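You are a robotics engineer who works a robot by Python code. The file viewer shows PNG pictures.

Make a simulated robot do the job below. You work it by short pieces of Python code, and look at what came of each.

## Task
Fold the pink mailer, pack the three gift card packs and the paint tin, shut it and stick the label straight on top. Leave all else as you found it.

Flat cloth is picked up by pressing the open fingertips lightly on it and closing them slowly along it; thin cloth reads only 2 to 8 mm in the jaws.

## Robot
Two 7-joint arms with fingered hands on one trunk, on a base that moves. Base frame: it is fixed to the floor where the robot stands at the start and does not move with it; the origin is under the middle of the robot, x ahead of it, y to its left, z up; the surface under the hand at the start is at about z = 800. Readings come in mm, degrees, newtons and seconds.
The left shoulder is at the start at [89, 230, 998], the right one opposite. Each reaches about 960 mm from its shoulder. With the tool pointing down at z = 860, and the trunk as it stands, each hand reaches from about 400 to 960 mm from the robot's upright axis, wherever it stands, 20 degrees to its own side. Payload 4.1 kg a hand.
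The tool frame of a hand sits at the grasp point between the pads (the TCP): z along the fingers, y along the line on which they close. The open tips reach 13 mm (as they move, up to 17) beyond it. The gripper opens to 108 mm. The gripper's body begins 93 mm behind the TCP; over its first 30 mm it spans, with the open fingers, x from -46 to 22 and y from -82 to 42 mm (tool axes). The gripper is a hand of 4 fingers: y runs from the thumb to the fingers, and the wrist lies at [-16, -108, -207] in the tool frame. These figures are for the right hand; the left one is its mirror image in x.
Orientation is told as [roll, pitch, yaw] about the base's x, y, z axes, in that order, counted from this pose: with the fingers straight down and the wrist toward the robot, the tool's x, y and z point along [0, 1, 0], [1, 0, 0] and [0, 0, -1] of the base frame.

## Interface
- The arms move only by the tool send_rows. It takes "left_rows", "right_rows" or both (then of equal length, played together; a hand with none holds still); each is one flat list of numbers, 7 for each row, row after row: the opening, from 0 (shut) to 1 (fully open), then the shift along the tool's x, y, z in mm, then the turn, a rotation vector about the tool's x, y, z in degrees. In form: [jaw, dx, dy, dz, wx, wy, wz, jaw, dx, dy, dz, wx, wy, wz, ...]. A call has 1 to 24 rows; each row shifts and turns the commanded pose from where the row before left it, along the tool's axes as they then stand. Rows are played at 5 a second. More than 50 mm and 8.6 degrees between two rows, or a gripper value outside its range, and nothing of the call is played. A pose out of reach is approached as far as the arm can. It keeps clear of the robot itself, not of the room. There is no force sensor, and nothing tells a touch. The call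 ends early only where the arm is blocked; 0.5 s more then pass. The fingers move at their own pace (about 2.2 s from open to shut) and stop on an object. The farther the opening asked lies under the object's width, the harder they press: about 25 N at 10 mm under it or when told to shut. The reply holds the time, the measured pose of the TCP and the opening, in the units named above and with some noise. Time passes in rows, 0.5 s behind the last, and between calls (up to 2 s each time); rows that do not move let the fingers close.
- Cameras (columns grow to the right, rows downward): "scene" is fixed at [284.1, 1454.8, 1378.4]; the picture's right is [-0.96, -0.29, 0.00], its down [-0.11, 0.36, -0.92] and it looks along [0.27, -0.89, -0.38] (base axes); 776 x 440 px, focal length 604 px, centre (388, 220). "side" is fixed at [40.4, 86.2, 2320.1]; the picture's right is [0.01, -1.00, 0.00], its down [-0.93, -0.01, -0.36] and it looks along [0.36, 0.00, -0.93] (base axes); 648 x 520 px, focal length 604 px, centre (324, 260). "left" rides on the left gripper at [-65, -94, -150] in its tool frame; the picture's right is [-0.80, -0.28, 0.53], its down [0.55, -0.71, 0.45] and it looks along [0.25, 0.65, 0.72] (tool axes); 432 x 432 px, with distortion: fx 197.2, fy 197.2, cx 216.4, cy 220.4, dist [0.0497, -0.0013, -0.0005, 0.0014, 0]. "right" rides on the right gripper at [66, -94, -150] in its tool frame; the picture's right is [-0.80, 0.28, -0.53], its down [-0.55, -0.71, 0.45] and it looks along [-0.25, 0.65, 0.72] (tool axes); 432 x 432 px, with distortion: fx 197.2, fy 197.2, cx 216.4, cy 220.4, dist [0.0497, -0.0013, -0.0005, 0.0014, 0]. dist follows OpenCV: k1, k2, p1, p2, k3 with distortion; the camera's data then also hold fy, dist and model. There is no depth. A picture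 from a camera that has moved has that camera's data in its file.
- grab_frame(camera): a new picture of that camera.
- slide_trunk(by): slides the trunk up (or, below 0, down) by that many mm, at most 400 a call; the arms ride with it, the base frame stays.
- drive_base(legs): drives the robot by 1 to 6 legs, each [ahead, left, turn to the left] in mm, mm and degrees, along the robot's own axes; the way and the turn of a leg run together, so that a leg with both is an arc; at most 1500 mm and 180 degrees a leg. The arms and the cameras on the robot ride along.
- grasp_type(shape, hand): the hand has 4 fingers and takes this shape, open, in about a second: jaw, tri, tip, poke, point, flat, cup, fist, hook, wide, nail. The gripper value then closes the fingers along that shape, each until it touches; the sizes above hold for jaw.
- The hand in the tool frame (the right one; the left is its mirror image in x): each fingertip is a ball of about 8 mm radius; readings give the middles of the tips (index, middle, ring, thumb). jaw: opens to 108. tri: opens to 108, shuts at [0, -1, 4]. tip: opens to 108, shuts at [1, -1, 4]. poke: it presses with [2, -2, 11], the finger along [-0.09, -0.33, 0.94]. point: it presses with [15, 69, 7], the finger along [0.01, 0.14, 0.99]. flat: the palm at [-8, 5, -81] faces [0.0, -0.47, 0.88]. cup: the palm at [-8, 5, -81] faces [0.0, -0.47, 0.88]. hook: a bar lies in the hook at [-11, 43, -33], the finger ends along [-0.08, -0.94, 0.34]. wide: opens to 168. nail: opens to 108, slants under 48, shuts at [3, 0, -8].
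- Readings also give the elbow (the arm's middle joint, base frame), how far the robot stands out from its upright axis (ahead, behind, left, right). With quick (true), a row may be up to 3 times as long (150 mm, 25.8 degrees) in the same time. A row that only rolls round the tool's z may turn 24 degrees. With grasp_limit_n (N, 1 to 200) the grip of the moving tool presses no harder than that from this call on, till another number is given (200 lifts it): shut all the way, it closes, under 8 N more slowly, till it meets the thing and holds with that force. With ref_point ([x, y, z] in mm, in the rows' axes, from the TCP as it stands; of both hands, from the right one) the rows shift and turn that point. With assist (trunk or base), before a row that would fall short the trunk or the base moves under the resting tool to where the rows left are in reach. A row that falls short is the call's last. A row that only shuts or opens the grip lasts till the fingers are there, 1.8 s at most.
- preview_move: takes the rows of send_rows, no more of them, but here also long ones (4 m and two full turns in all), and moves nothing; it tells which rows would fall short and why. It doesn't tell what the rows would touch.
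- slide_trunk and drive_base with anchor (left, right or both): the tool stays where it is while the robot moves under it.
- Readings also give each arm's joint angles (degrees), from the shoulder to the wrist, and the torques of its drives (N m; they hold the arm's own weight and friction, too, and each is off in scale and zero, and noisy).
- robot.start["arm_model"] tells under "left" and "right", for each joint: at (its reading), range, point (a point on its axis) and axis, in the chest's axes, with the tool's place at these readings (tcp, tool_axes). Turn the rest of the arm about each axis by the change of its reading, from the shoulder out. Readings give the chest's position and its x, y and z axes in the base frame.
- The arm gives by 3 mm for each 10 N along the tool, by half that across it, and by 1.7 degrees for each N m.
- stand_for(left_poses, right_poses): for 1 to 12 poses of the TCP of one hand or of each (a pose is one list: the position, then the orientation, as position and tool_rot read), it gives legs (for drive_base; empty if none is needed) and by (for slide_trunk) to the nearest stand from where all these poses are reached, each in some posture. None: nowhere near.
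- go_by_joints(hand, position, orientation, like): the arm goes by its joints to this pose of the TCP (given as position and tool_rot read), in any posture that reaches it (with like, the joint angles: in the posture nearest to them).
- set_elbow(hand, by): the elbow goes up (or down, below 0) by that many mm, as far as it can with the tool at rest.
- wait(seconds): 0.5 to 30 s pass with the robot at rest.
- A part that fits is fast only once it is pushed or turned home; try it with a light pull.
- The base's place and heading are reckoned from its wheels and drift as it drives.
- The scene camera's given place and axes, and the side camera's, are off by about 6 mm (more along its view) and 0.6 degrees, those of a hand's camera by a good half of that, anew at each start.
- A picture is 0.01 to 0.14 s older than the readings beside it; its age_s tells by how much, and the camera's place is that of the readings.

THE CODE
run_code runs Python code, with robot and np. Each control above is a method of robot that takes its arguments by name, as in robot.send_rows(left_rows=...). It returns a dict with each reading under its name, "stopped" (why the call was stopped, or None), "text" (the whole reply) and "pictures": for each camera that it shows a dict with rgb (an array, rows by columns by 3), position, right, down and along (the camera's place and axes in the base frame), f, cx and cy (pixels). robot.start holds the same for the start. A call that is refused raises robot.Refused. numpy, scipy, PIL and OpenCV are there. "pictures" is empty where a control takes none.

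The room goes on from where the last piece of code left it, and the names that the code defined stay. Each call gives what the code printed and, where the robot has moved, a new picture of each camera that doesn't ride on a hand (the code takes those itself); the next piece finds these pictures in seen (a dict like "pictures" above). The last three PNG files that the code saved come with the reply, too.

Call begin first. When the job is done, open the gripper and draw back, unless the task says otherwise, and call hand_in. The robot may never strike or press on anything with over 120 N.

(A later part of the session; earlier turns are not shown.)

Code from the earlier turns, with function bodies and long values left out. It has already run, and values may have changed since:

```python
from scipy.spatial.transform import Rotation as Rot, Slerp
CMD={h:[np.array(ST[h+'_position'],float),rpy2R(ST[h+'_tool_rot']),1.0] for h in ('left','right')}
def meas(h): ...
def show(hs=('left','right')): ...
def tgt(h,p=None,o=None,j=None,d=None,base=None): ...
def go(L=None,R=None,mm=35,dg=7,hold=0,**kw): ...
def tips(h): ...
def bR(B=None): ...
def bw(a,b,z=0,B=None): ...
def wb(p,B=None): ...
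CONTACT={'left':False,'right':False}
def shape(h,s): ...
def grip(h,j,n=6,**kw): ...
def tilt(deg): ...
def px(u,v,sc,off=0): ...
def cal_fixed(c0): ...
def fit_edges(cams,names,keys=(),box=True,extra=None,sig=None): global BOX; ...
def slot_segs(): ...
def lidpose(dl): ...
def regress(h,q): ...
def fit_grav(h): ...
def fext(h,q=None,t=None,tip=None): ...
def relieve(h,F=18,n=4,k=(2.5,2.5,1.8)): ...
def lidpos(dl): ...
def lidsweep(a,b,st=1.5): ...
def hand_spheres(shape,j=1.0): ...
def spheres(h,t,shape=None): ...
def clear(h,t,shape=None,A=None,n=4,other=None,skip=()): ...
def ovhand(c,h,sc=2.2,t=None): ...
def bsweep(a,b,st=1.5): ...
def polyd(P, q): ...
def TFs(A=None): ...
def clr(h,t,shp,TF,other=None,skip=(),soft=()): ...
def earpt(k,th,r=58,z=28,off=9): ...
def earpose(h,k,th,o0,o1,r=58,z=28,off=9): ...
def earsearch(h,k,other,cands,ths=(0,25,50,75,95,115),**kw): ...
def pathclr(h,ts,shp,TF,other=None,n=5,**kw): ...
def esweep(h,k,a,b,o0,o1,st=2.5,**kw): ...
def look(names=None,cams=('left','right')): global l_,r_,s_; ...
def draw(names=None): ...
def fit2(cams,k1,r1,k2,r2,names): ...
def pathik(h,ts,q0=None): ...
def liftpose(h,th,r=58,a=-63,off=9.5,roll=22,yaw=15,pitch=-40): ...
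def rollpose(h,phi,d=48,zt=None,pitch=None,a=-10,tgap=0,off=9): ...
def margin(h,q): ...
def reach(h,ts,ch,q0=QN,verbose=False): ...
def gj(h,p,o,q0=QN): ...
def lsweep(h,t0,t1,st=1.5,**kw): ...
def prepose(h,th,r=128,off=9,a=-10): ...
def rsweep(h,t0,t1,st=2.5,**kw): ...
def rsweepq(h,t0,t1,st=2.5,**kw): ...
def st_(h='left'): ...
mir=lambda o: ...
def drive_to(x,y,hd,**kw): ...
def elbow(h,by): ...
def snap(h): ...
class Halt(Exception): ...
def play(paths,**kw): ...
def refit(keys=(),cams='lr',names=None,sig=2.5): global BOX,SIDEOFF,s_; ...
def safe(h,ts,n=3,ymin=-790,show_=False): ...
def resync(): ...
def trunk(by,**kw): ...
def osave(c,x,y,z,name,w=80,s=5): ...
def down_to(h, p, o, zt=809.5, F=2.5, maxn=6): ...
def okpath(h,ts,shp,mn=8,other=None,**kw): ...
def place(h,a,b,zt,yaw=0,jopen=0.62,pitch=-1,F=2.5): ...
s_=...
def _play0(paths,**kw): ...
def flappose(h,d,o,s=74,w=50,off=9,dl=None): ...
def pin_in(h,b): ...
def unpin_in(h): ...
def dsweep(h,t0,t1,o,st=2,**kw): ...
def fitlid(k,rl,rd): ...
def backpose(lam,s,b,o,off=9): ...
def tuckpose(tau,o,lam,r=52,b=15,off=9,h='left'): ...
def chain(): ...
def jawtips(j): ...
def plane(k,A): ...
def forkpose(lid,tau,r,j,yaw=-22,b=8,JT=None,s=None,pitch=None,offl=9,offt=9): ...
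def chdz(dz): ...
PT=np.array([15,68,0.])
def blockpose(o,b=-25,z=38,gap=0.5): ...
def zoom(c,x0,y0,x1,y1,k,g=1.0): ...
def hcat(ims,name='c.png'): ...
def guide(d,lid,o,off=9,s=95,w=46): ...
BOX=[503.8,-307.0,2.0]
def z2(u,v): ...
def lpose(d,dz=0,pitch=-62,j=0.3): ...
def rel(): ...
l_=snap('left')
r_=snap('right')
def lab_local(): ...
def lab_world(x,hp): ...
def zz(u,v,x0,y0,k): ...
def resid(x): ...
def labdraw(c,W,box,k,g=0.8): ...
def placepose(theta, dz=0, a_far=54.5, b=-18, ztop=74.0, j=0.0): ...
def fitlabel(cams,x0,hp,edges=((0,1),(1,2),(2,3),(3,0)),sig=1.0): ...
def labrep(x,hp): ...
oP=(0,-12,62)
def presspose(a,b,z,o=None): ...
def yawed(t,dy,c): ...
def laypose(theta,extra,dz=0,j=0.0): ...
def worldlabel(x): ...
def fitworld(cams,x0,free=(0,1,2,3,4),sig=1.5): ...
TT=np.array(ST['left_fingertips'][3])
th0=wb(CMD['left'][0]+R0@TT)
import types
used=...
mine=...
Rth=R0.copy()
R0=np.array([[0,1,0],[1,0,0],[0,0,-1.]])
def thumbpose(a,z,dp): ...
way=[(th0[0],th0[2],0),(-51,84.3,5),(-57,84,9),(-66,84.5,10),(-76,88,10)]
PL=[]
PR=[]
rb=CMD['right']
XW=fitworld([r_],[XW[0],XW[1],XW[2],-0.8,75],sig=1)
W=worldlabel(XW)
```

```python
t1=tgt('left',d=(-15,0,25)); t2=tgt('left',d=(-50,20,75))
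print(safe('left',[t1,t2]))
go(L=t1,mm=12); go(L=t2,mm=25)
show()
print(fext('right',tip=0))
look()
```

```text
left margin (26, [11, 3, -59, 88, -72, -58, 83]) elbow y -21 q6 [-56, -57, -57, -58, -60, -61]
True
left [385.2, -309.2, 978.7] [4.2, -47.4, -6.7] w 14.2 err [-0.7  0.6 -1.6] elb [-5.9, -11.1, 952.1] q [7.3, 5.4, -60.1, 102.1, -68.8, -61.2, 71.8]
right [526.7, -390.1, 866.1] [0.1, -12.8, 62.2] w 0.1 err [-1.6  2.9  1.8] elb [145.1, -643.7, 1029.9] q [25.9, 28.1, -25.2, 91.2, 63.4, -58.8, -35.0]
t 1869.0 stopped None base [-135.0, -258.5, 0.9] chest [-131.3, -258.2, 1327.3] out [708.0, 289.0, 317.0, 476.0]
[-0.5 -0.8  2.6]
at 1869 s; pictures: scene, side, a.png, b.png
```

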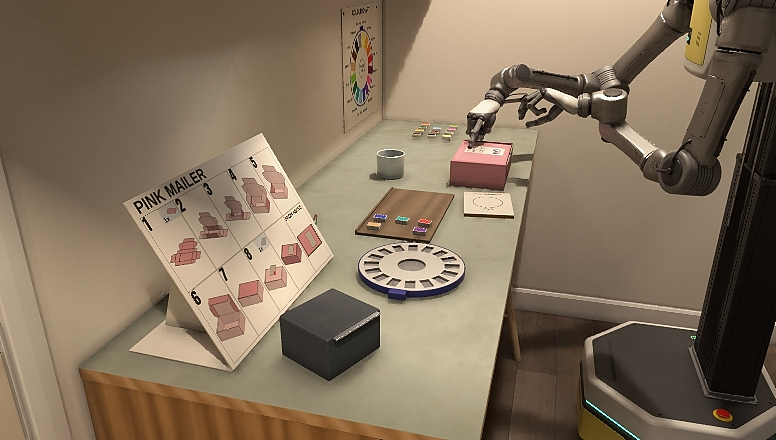

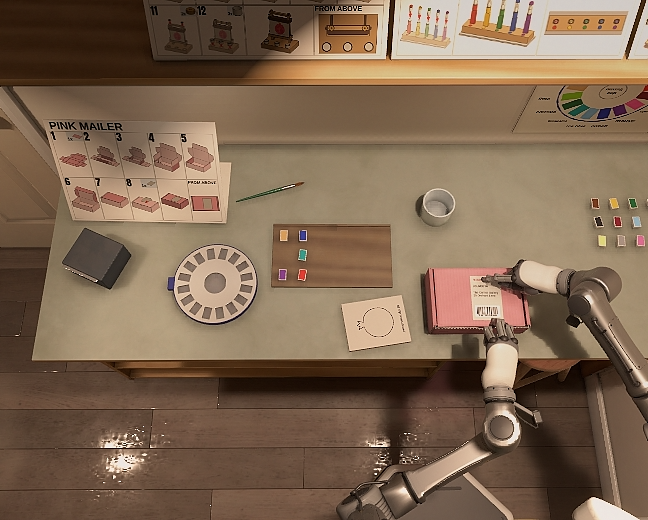

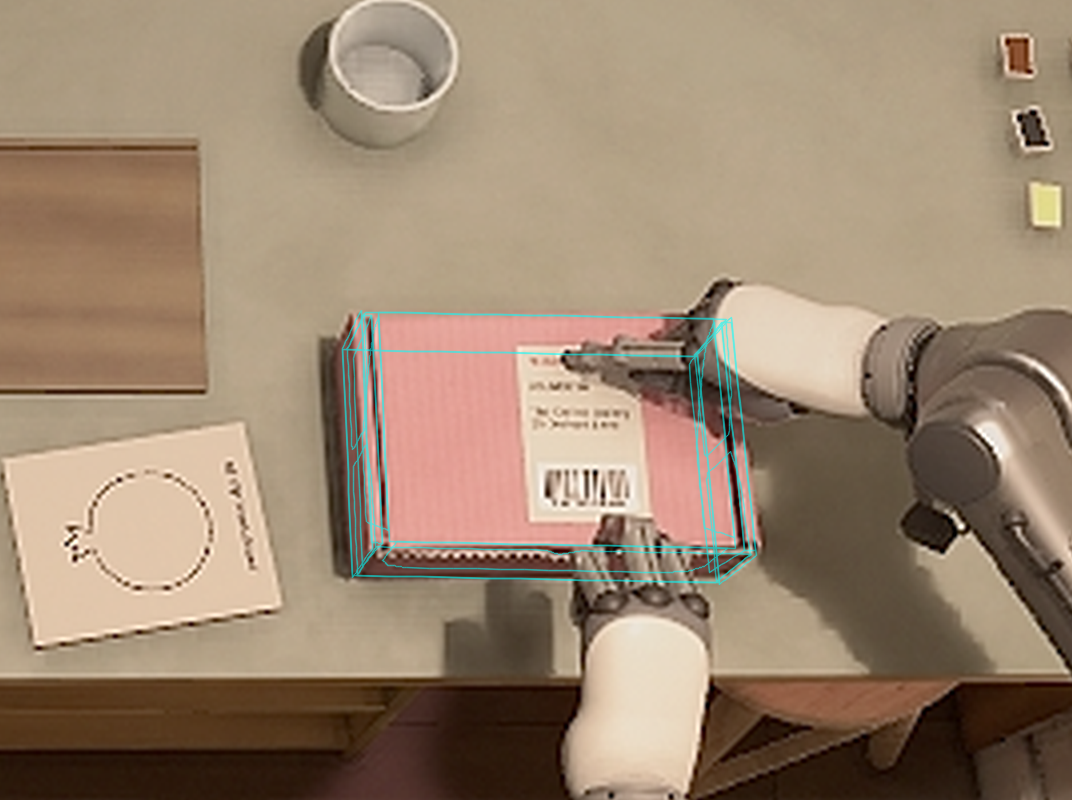

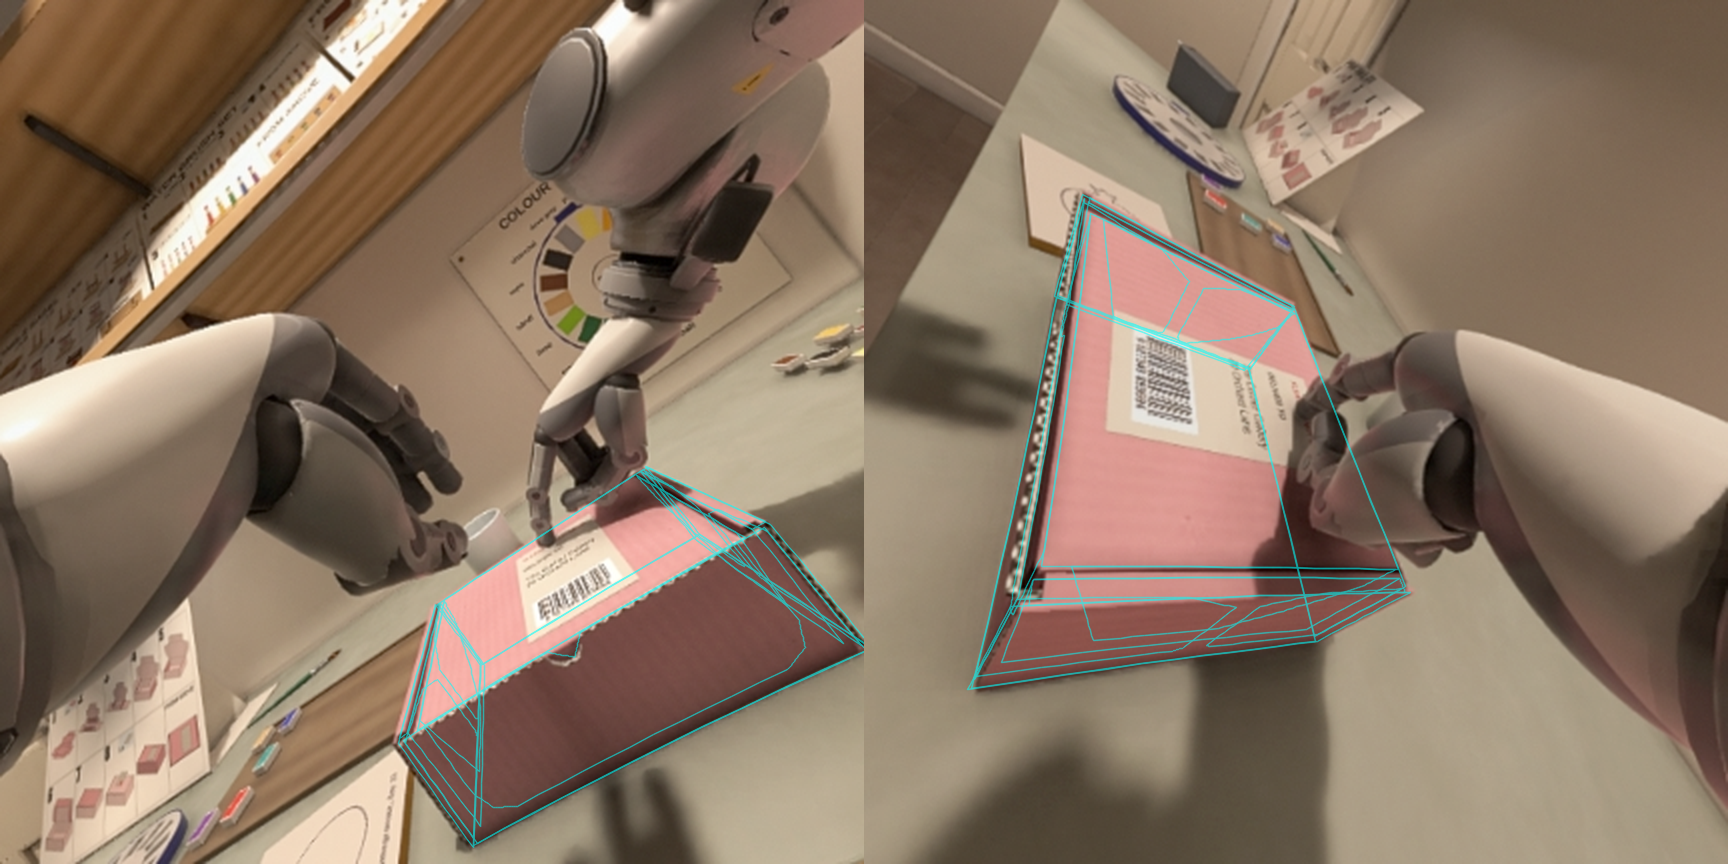

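```python
print(tips('right'))
print([np.round(wb(p),1) for p in tips('right')] if tips('right') is not None else None)
print(oP,PT)
cur=CMD['right']; print(wb(cur[0]+cur[1]@PT))
for a,b in [(-2,-19),(-45,-19),(-45,5),(-45,-43),(42,5),(42,-43)]:
    print(a,b,safe('right',[presspose(a,b,95),presspose(a,b,80)]))
```

```text
[[ 544.5 -325.   881.4]
 [ 525.9 -413.3  924.3]
 [ 538.8 -425.1  931.1]
 [ 529.1 -361.4  902. ]]
[array([ 43.3, -15.8,  81.4]), array([  24.6, -104.1,  124.3]), array([  37.5, -115.9,  131.1]), array([ 27.9, -52.2, 102. ])]
(0, -12, 62) [15. 68.  0.]
[ 45.  -18.   78.4]
right margin (43, [21, 30, -25, 101, 60, -61, -29]) elbow y -662 q6 [-59, -60, -60, -60, -60, -59]
-2 -19 True
right margin (35, [15, 31, -25, 109, 57, -62, -27]) elbow y -673 q6 [-59, -60, -61, -61, -60, -60]
-45 -19 True
right margin (35, [16, 29, -26, 109, 54, -62, -24]) elbow y -658 q6 [-59, -60, -61, -61, -60, -60]
-45 5 True
right margin (35, [14, 34, -23, 109, 60, -61, -29]) elbow y -688 q6 [-59, -60, -61, -60, -60, -60]
-45 -43 True
right margin (49, [27, 26, -27, 91, 61, -59, -32]) elbow y -639 q6 [-59, -59, -59, -59, -59, -58]
42 5 True
right margin (52, [26, 29, -25, 90, 64, -59, -36]) elbow y -660 q6 [-59, -60, -60, -60, -59, -59]
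42 -43 True
at 1869 s; pictures: none, as the robot has not moved
```

```python
def favg(n=2):
    F=[]
    for i in range(n):
        play({'right':[CMD['right']]}); F.append(fext('right',tip=0))
    return np.mean(F,0)
def press(a,b,F=8,zmin=72,start=True,zs=83.0):
    if start:
        CONTACT['right']=False
        go(R=presspose(a,b,92),mm=20)
        go(R=presspose(a,b,87),mm=5)
        f0=favg(2)
        CONTACT['right']=True
        z=zs
    else:
        f0=np.array([0,0,-0.4]); z=wb(CMD['right'][0]+CMD['right'][1]@PT)[2]-1
    while True:
        go(R=presspose(a,b,z),mm=3)
        f=fext('right',tip=0)-f0
        print(' z',round(z,1),'tip',np.round(wb(tips('right')[0]),1),'F',np.round(f,1))
        if f[2]>=F or z<=zmin: break
        z-=1.3
    f=favg(2)-f0
    print('hold',np.round(wb(tips('right')[0]),1),np.round(f,1))
    go(R=presspose(a,b,92),mm=6)
    CONTACT['right']=False
press(45,-18,start=False)
press(-2,-19)
show(); look()
```

```text
z 77.4 tip [ 43.  -15.9  81.5] F [-0.4 -1.3  4. ]
 z 76.1 tip [ 44.3 -15.9  80.9] F [ 0.4 -0.1  3.9]
 z 74.8 tip [ 44.6 -16.8  81. ] F [ 0.2 -1.2  6. ]
 z 73.5 tip [ 45.2 -17.   80.8] F [-1.1 -2.3  8.5]
hold [ 44.5 -15.3  78.6] [-0.8 -1.9  8.4]
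 z 83.0 tip [ -0.1 -20.1  83.8] F [-0.8 -0.4  0.3]
 z 81.7 tip [ -0.3 -22.1  82.7] F [-0.3 -0.9  0.2]
 z 80.4 tip [ -0.9 -21.4  82.1] F [-0.5 -0.8  0.8]
 z 79.1 tip [ -1.6 -18.9  80.7] F [0.  0.4 0.4]
 z 77.8 tip [ -0.5 -19.4  81. ] F [0.5 0.2 1.1]
 z 76.5 tip [ -2.4 -20.5  79.9] F [0.8 0.3 1.5]
 z 75.2 tip [ -0.2 -18.   78.4] F [-0.2 -0.8  3.5]
 z 73.9 tip [ -0.2 -18.7  78.1] F [ 0.8 -0.8  4.3]
 z 72.6 tip [ -0.4 -19.3  79.4] F [ 0.2 -1.   6.2]
 z 71.3 tip [ -0.9 -19.4  78.8] F [-0.1 -1.   8.9]
hold [ -0.5 -21.1  78.2] [ 0.4 -0.9  9.2]
left [386.5, -310.8, 979.3] [4.3, -47.5, -6.6] w 14.2 err [ 0.6 -1.  -1. ] elb [-4.7, -7.5, 948.2] q [7.3, 5.3, -60.1, 102.0, -68.9, -61.2, 72.0]
right [481.8, -397.7, 878.5] [0.1, -11.9, 62.0] w 103.7 err [ 0.5 -3.7  0.6] elb [108.6, -665.9, 1024.0] q [20.4, 31.0, -25.4, 102.3, 59.9, -60.7, -28.8]
t 1883.3 stopped None base [-135.0, -258.5, 0.9] chest [-130.5, -257.1, 1327.1] out [663.0, 289.0, 316.0, 498.0]
at 1883 s; pictures: scene, side, a.png, b.png
```

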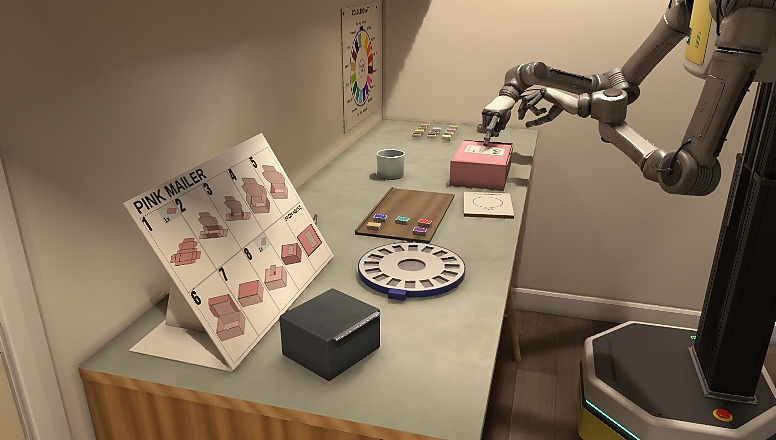

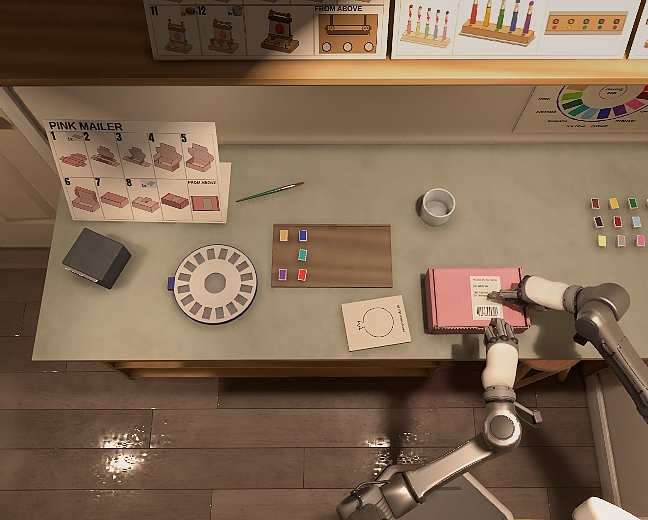

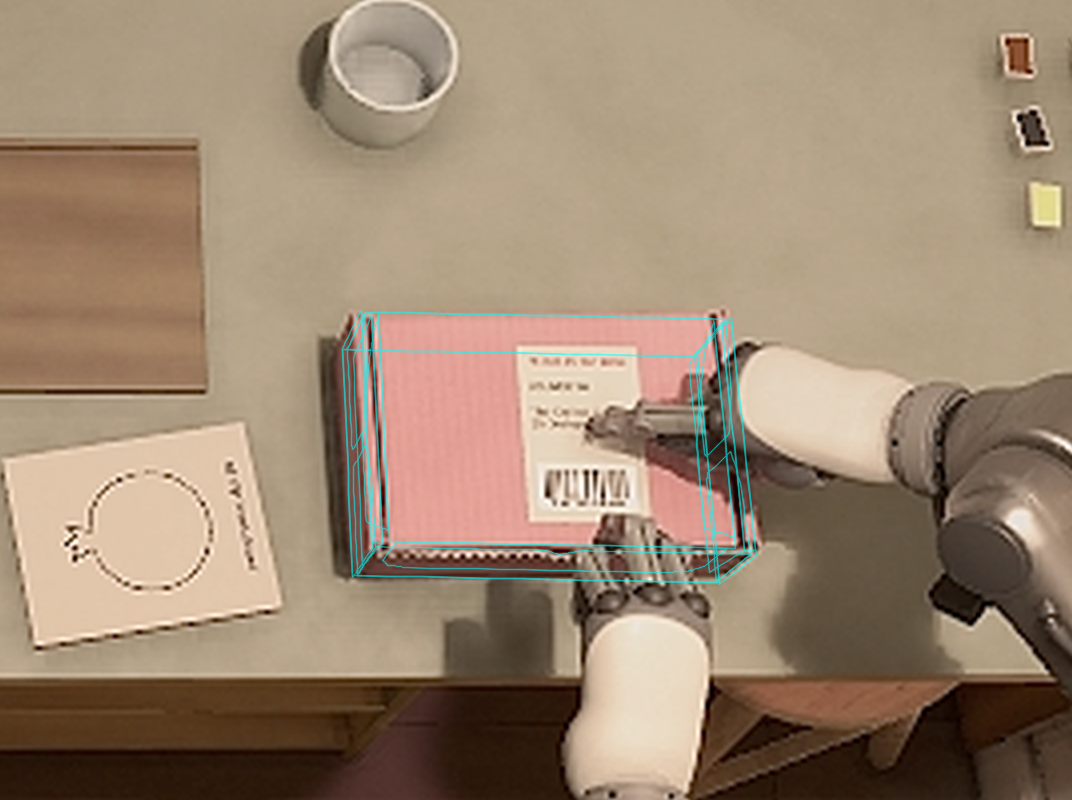

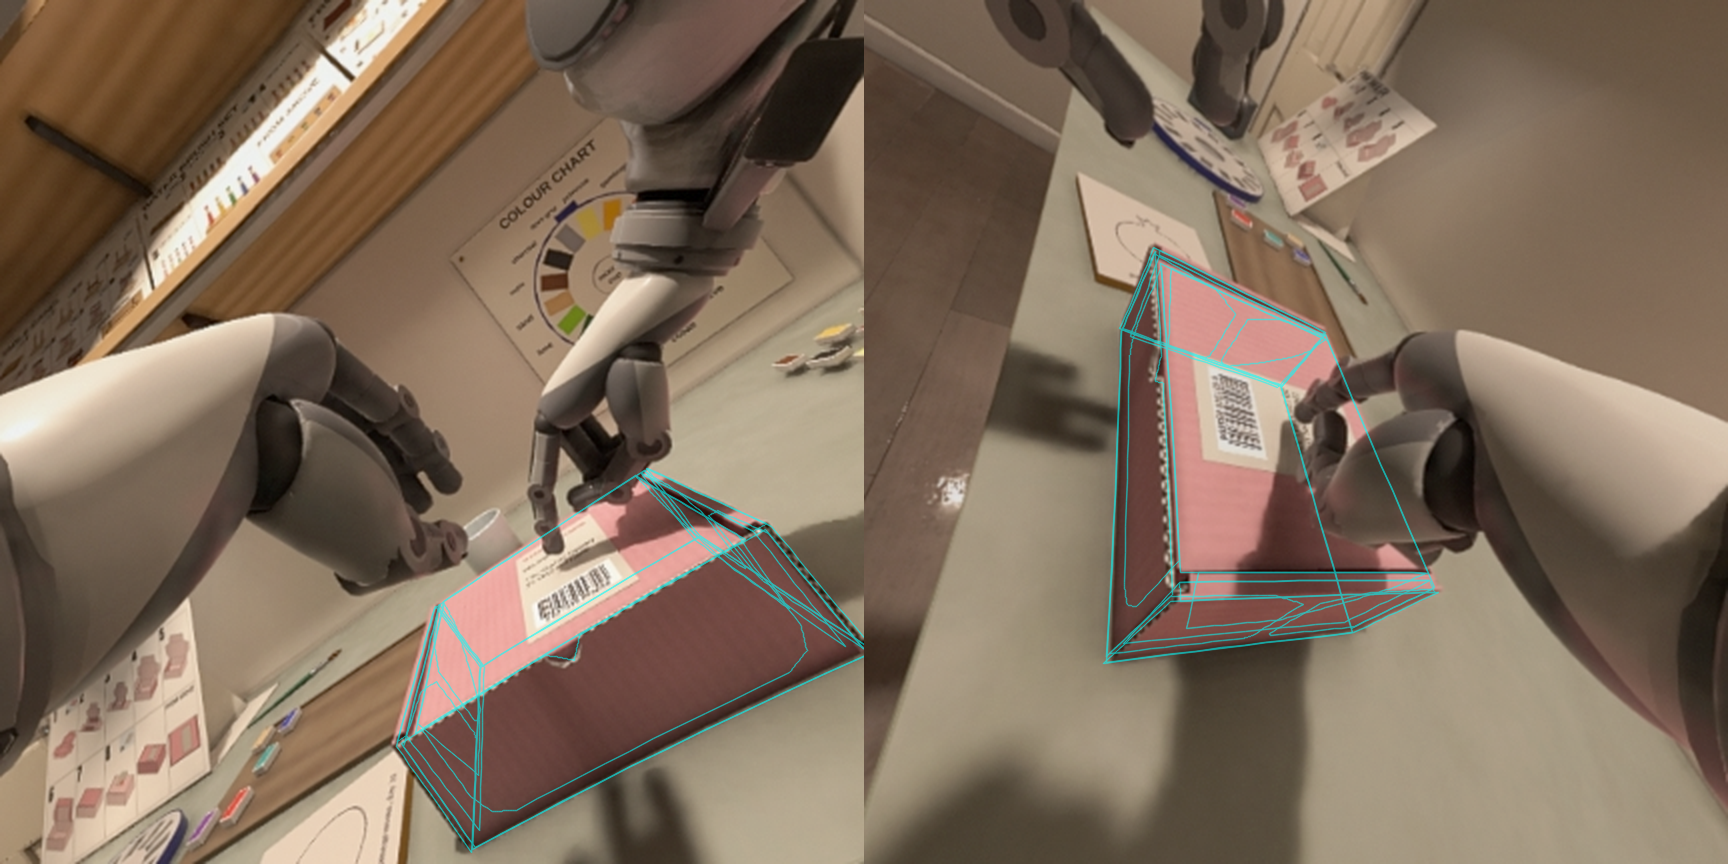

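```python
t2=tgt('left',d=(0,130,10))
if safe('left',[t2]): go(L=t2,mm=30)
for a,b in [(-44,-19),(-45,5),(-45,-43),(41,-43),(41,5)]:
    print('press',a,b)
    press(a,b,F=7,zmin=70,zs=80.5)
show(); look()
```

```text
left margin (28, [3, 22, -53, 116, -61, -56, 71]) elbow y 0 q6 [-59, -58, -56]
press -44 -19
 z 80.5 tip [-44.6 -20.3  79.8] F [-0.7 -0.9  0.4]
 z 79.2 tip [-46.1 -20.4  78.1] F [-0.9 -1.6  2.6]
 z 77.9 tip [-44.6 -18.1  78.6] F [ 0.8 -0.6  1.8]
 z 76.6 tip [-44.7 -17.9  78.2] F [-0.1 -1.6  4.3]
 z 75.3 tip [-43.8 -18.5  79.1] F [ 0.4 -1.   4.2]
 z 74.0 tip [-44.9 -18.5  77.5] F [-0.3 -2.   6.7]
 z 72.7 tip [-44.1 -18.2  77. ] F [-0.1 -1.3  7.1]
hold [-44.5 -18.9  77.8] [ 0.8 -0.4  7. ]
press -45 5
 z 80.5 tip [-44.1   4.2  81. ] F [-0.1 -0.6  0.7]
 z 79.2 tip [-43.7   4.3  79.6] F [ 0.4 -0.4  0.8]
 z 77.9 tip [-43.2   4.9  77.3] F [-0.2 -0.2  1.9]
 z 76.6 tip [-44.4   5.2  78.6] F [ 0.2 -0.1  2.9]
 z 75.3 tip [-44.5   4.9  78.1] F [-0.1 -0.9  4.7]
 z 74.0 tip [-44.2   6.2  78. ] F [-0.3 -0.8  5.9]
 z 72.7 tip [-43.5   7.   77.1] F [ 0.  -0.9  7.5]
hold [-42.8   5.8  77.8] [ 0.5 -0.3  7. ]
press -45 -43
 z 80.5 tip [-45.4 -44.6  81.3] F [-0.4  0.1  0.2]
 z 79.2 tip [-45.4 -43.8  79.6] F [-0.6 -0.9  1.4]
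 z 77.9 tip [-45.1 -43.1  79.8] F [0.1 0.1 0.4]
 z 76.6 tip [-45.5 -44.5  78.6] F [ 0.1 -0.1  1. ]
 z 75.3 tip [-44.6 -45.7  79.4] F [0.  0.  2.4]
 z 74.0 tip [-44.5 -44.7  76.4] F [-0.4 -0.3  3.6]
 z 72.7 tip [-44.4 -44.9  75.9] F [-2.3 -0.9  5.8]
 z 71.4 tip [-45.4 -45.   77.8] F [-2.1 -1.9  7.9]
hold [-44.9 -43.8  79.1] [-1.8 -1.4  7.3]
press 41 -43
 z 80.5 tip [ 43.  -42.6  79. ] F [-0.3 -0.9  2.8]
 z 79.2 tip [ 43.3 -42.9  79.2] F [-0.6 -1.4  3.2]
 z 77.9 tip [ 42.7 -42.8  81.3] F [ 0.1 -1.5  4. ]
 z 76.6 tip [ 42.8 -42.3  80.9] F [-1.5 -2.8  7.3]
hold [ 42.8 -42.9  81.4] [-0.5 -2.   7. ]
press 41 5
 z 80.5 tip [41.1  5.3 80.7] F [-0.2 -0.7  0.8]
 z 79.2 tip [40.7  5.1 80. ] F [-0.5 -1.5  2.4]
 z 77.9 tip [40.3  5.8 80.9] F [-0.8 -1.6  3.1]
 z 76.6 tip [38.6  6.6 80.8] F [-0.1 -0.6  4.3]
 z 75.3 tip [41.   6.4 80.8] F [-0.6 -0.8  5.6]
 z 74.0 tip [41.1  8.3 79.1] F [ 0.1 -1.   7.5]
hold [40.   7.4 79.4] [-0.2 -0.5  7.2]
left [386.4, -180.9, 989.7] [3.9, -46.9, -6.4] w 14.2 err [ 0.5 -1.1 -0.6] elb [-32.0, 104.7, 963.4] q [2.6, 21.7, -53.3, 117.0, -60.6, -56.3, 70.7]
right [522.4, -370.5, 876.8] [0.0, -11.7, 62.1] w 0.0 err [-1.9 -0.5 -1.1] elb [149.6, -637.0, 1031.3] q [26.5, 27.0, -26.6, 93.8, 59.6, -60.2, -30.3]
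t 1929.3 stopped None base [-135.0, -258.5, 0.9] chest [-130.0, -256.7, 1325.3] out [705.0, 289.0, 433.0, 467.0]
at 1929 s; pictures: scene, side, a.png, b.png
```

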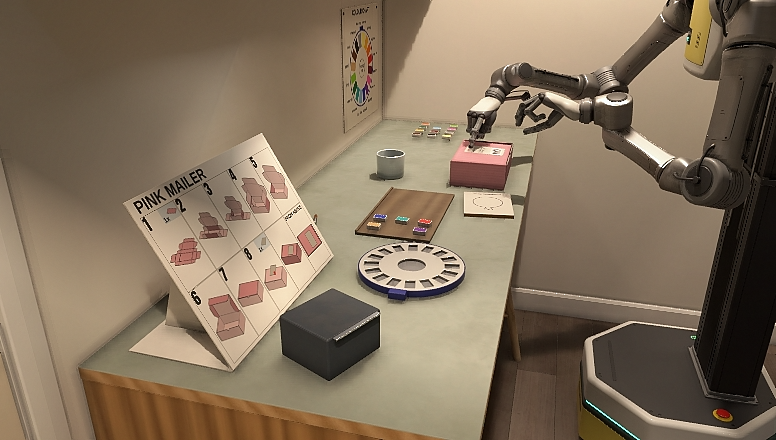

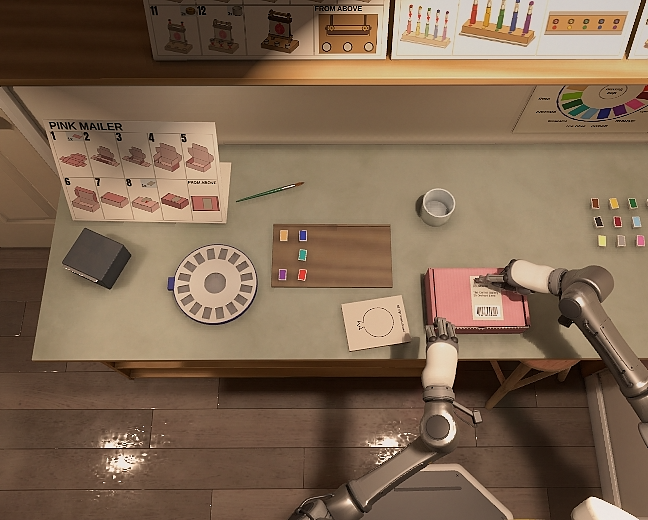

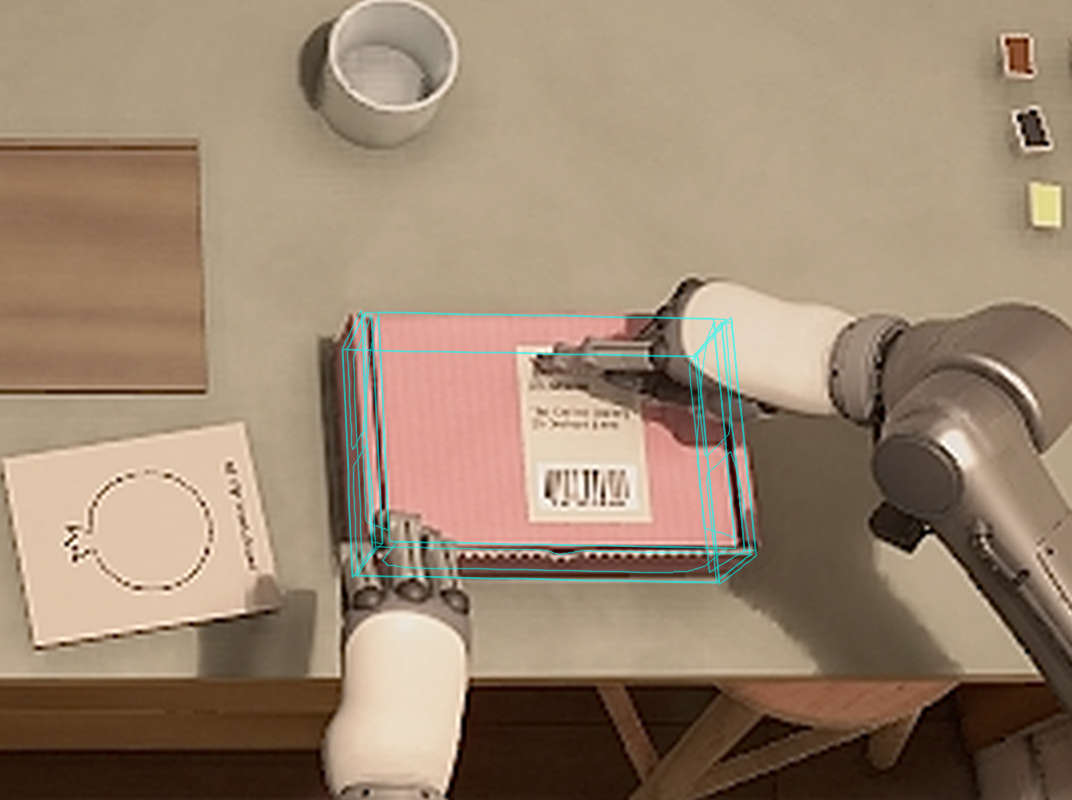

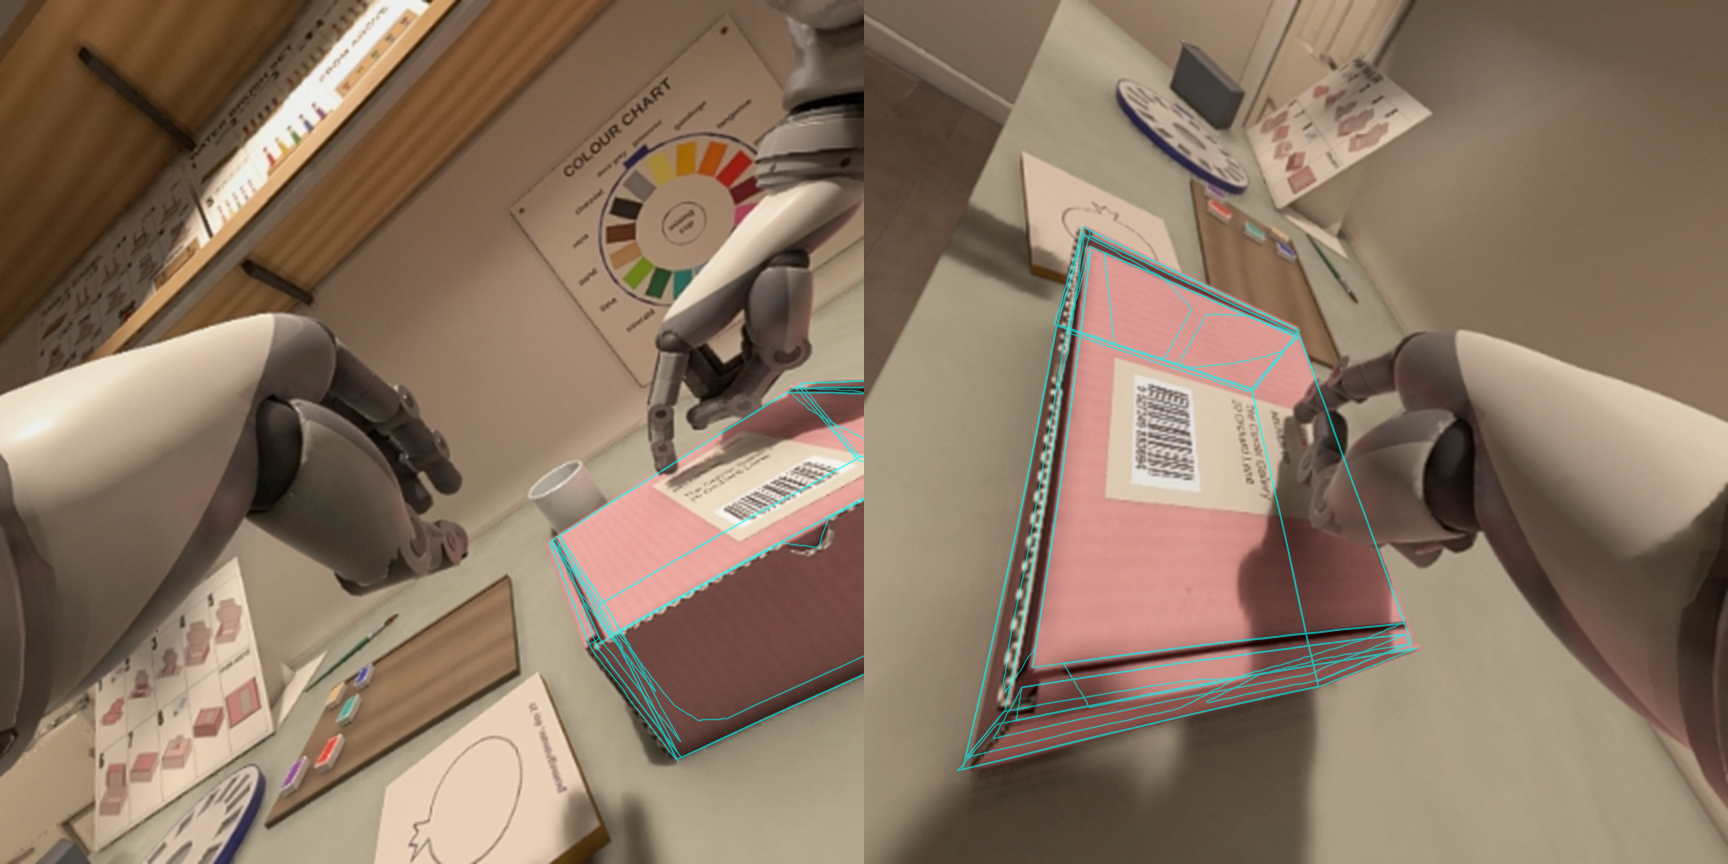

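```python
go(R=presspose(-2,-24,92),mm=20)
before=robot.grab_frame(camera='left')['pictures']['left'] if False else snap('left')
bs=snap('side')
go(R=presspose(-2,-24,86),mm=5); f0=favg(2)
CONTACT['right']=True
for z in (81,79,77.5,76.5):
    go(R=presspose(-2,-24,z),mm=3)
print(np.round(wb(tips('right')[0]),1),np.round(favg(2)-f0,1))
for b in (-21,-18,-15,-12):
    go(R=presspose(-2,b,76.5),mm=1.5)
    print(b,np.round(wb(tips('right')[0]),1),np.round(fext('right',tip=0)-f0,1))
go(R=presspose(-2,-12,92),mm=5); CONTACT['right']=False
go(R=presspose(-2,-24,92),mm=20)
after=snap('left'); as_=snap('side')
print(type(before), before.keys() if hasattr(before,'keys') else None)
hcat([zoom(before,280,170,432,330,5),zoom(after,280,170,432,330,5)],'c.png')
hcat([zoom(bs,415,255,545,345,6),zoom(as_,415,255,545,345,6)],'d.png')
```

```text
[ -4.6 -24.5  80.1] [ 0.3 -0.1  3.2]
-21 [ -3.9 -22.4  79.1] [ 0.5 -0.9  3. ]
-18 [ -2.8 -19.2  79.6] [ 0.7 -2.3  4.9]
-15 [ -3.2 -15.3  79.8] [ 0.5 -1.2  2.9]
-12 [ -4.1 -12.4  78.9] [-0.5 -1.9  4. ]
<class 'dict'> dict_keys(['position', 'right', 'down', 'along', 'f', 'cx', 'cy', 'fy', 'dist', 'model', 'age_s', 'rgb', 'h'])
at 1941 s; pictures: scene, side, c.png, d.png
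```

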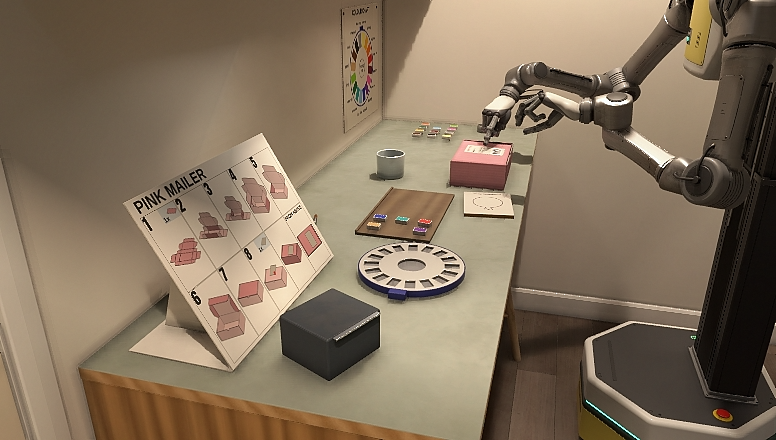

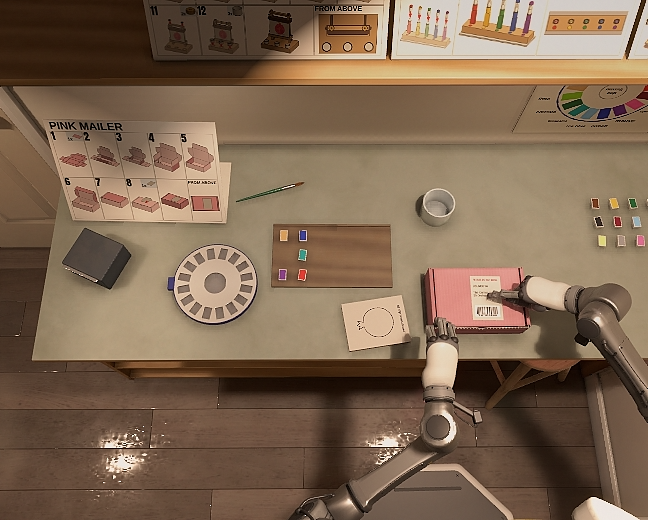

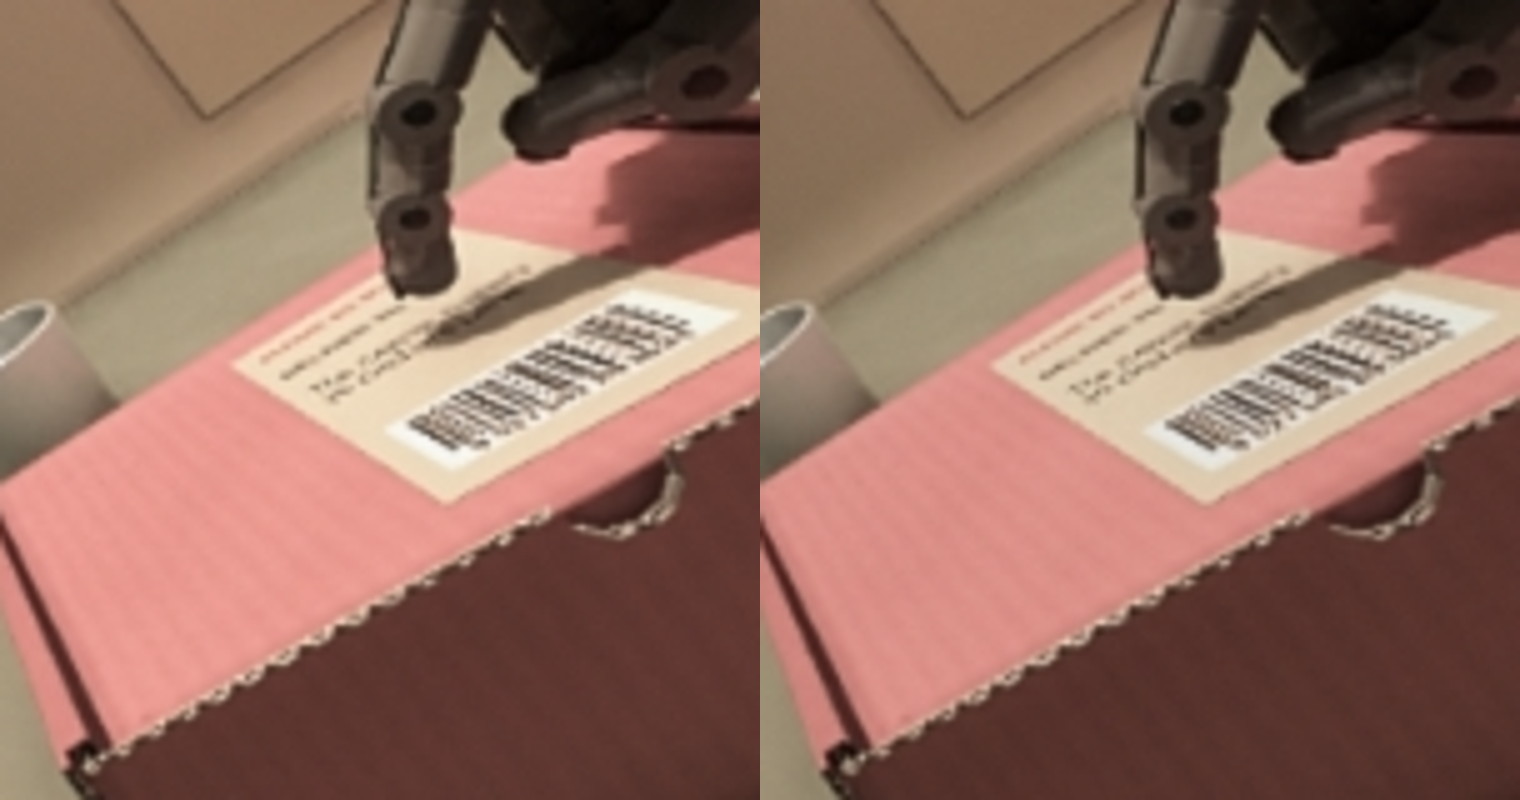

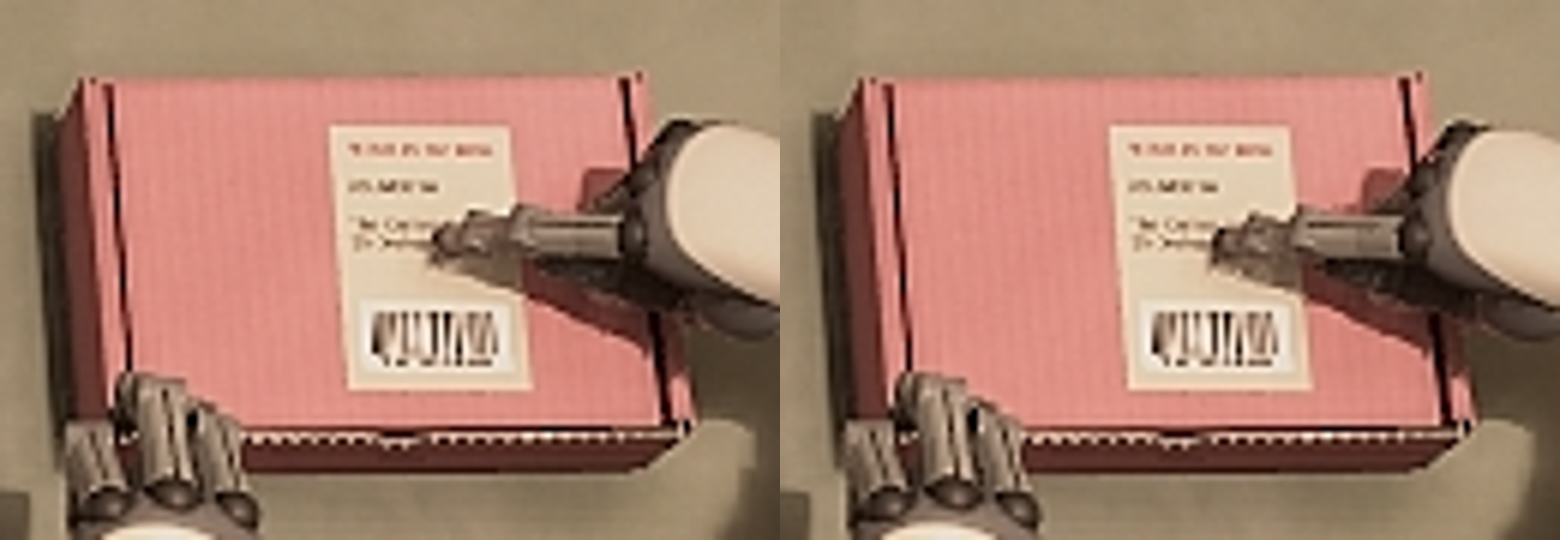

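```python
t1=tgt('right',d=(0,0,50)); t2=tgt('right',d=(-20,-30,130),o=(0,-25,50))
ok=safe('right',[t1,t2])
tl=tgt('left',d=(10,90,50))
okl=safe('left',[tl])
print(ok,okl)
if ok: go(R=t1,mm=20); go(R=t2,mm=25)
if okl: go(L=tl,mm=30)
show()
```

```text
right margin (22, [12, 33, -12, 122, 56, -60, -14]) elbow y -693 q6 [-61, -63, -64, -62, -61, -59]
left margin (16, [3, 34, -46, 128, -48, -55, 68]) elbow y 0 q6 [-55, -55, -55]
True True
left [394.4, -88.6, 1041.2] [4.2, -47.3, -6.8] w 14.2 err [-1.5  1.2  0.9] elb [-33.2, 185.0, 998.6] q [2.5, 34.5, -45.9, 128.4, -48.7, -55.6, 68.0]
right [460.9, -428.4, 1009.6] [0.2, -25.1, 50.2] w 0.0 err [-0.4  0.6  1.7] elb [57.3, -692.6, 1018.1] q [11.9, 33.6, -12.3, 123.0, 56.3, -59.7, -14.0]
t 1946.1 stopped None base [-135.0, -258.5, 0.9] chest [-130.5, -257.2, 1326.8] out [631.0, 289.0, 518.0, 522.0]
at 1946 s; pictures: scene, side
```

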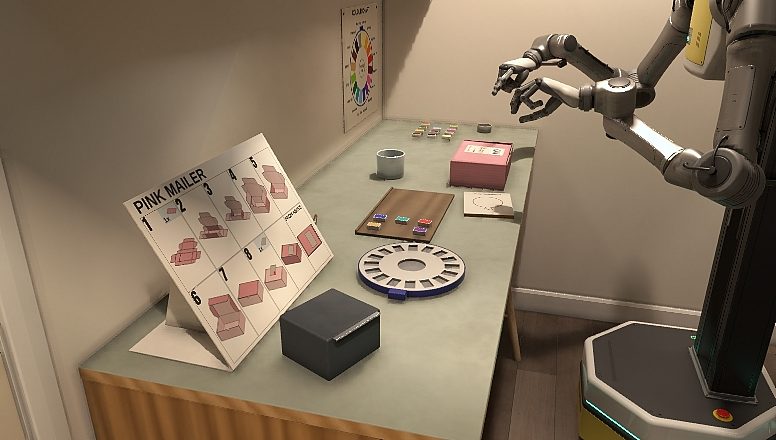

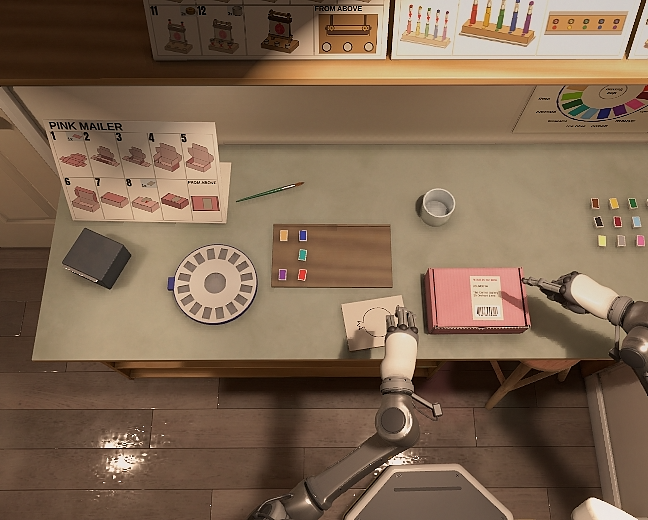

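```python
shape('right','jaw'); shape('left','jaw')
grip('right',1.0,n=3); grip('left',1.0,n=3)
show()
from PIL import Image
P0=robot.start['pictures']
sc=snap('scene'); sd=snap('side')
def up(a,k): return Image.fromarray(np.asarray(a).astype(np.uint8)).resize((int(a.shape[1]*k),int(a.shape[0]*k)),Image.LANCZOS)
A=np.vstack([np.array(up(P0['scene']['rgb'][90:440,60:580],2.2)),np.array(up(sc['rgb'][90:440,60:580],2.2))]); Image.fromarray(A).save('e.png')
B=np.vstack([np.array(up(P0['side']['rgb'][100:400],2.2)),np.array(up(sd['rgb'][100:400],2.2))]); Image.fromarray(B).save('f.png')
```

```text
left [398.0, -90.4, 1039.8] [4.2, -47.3, -6.8] w 103.9 err [ 2.1 -0.6 -0.5] elb [-31.5, 183.5, 998.5] q [2.6, 34.2, -45.8, 127.7, -48.8, -55.3, 68.3]
right [462.5, -428.7, 1008.4] [-0.3, -24.8, 50.3] w 104.2 err [1.2 0.3 0.5] elb [58.0, -694.4, 1021.1] q [12.3, 33.7, -12.5, 122.7, 56.0, -59.9, -13.9]
t 1950.0 stopped None base [-135.0, -258.5, 0.9] chest [-130.5, -256.9, 1326.8] out [662.0, 289.0, 517.0, 522.0]
at 1950 s; pictures: scene, side, e.png, f.png
```

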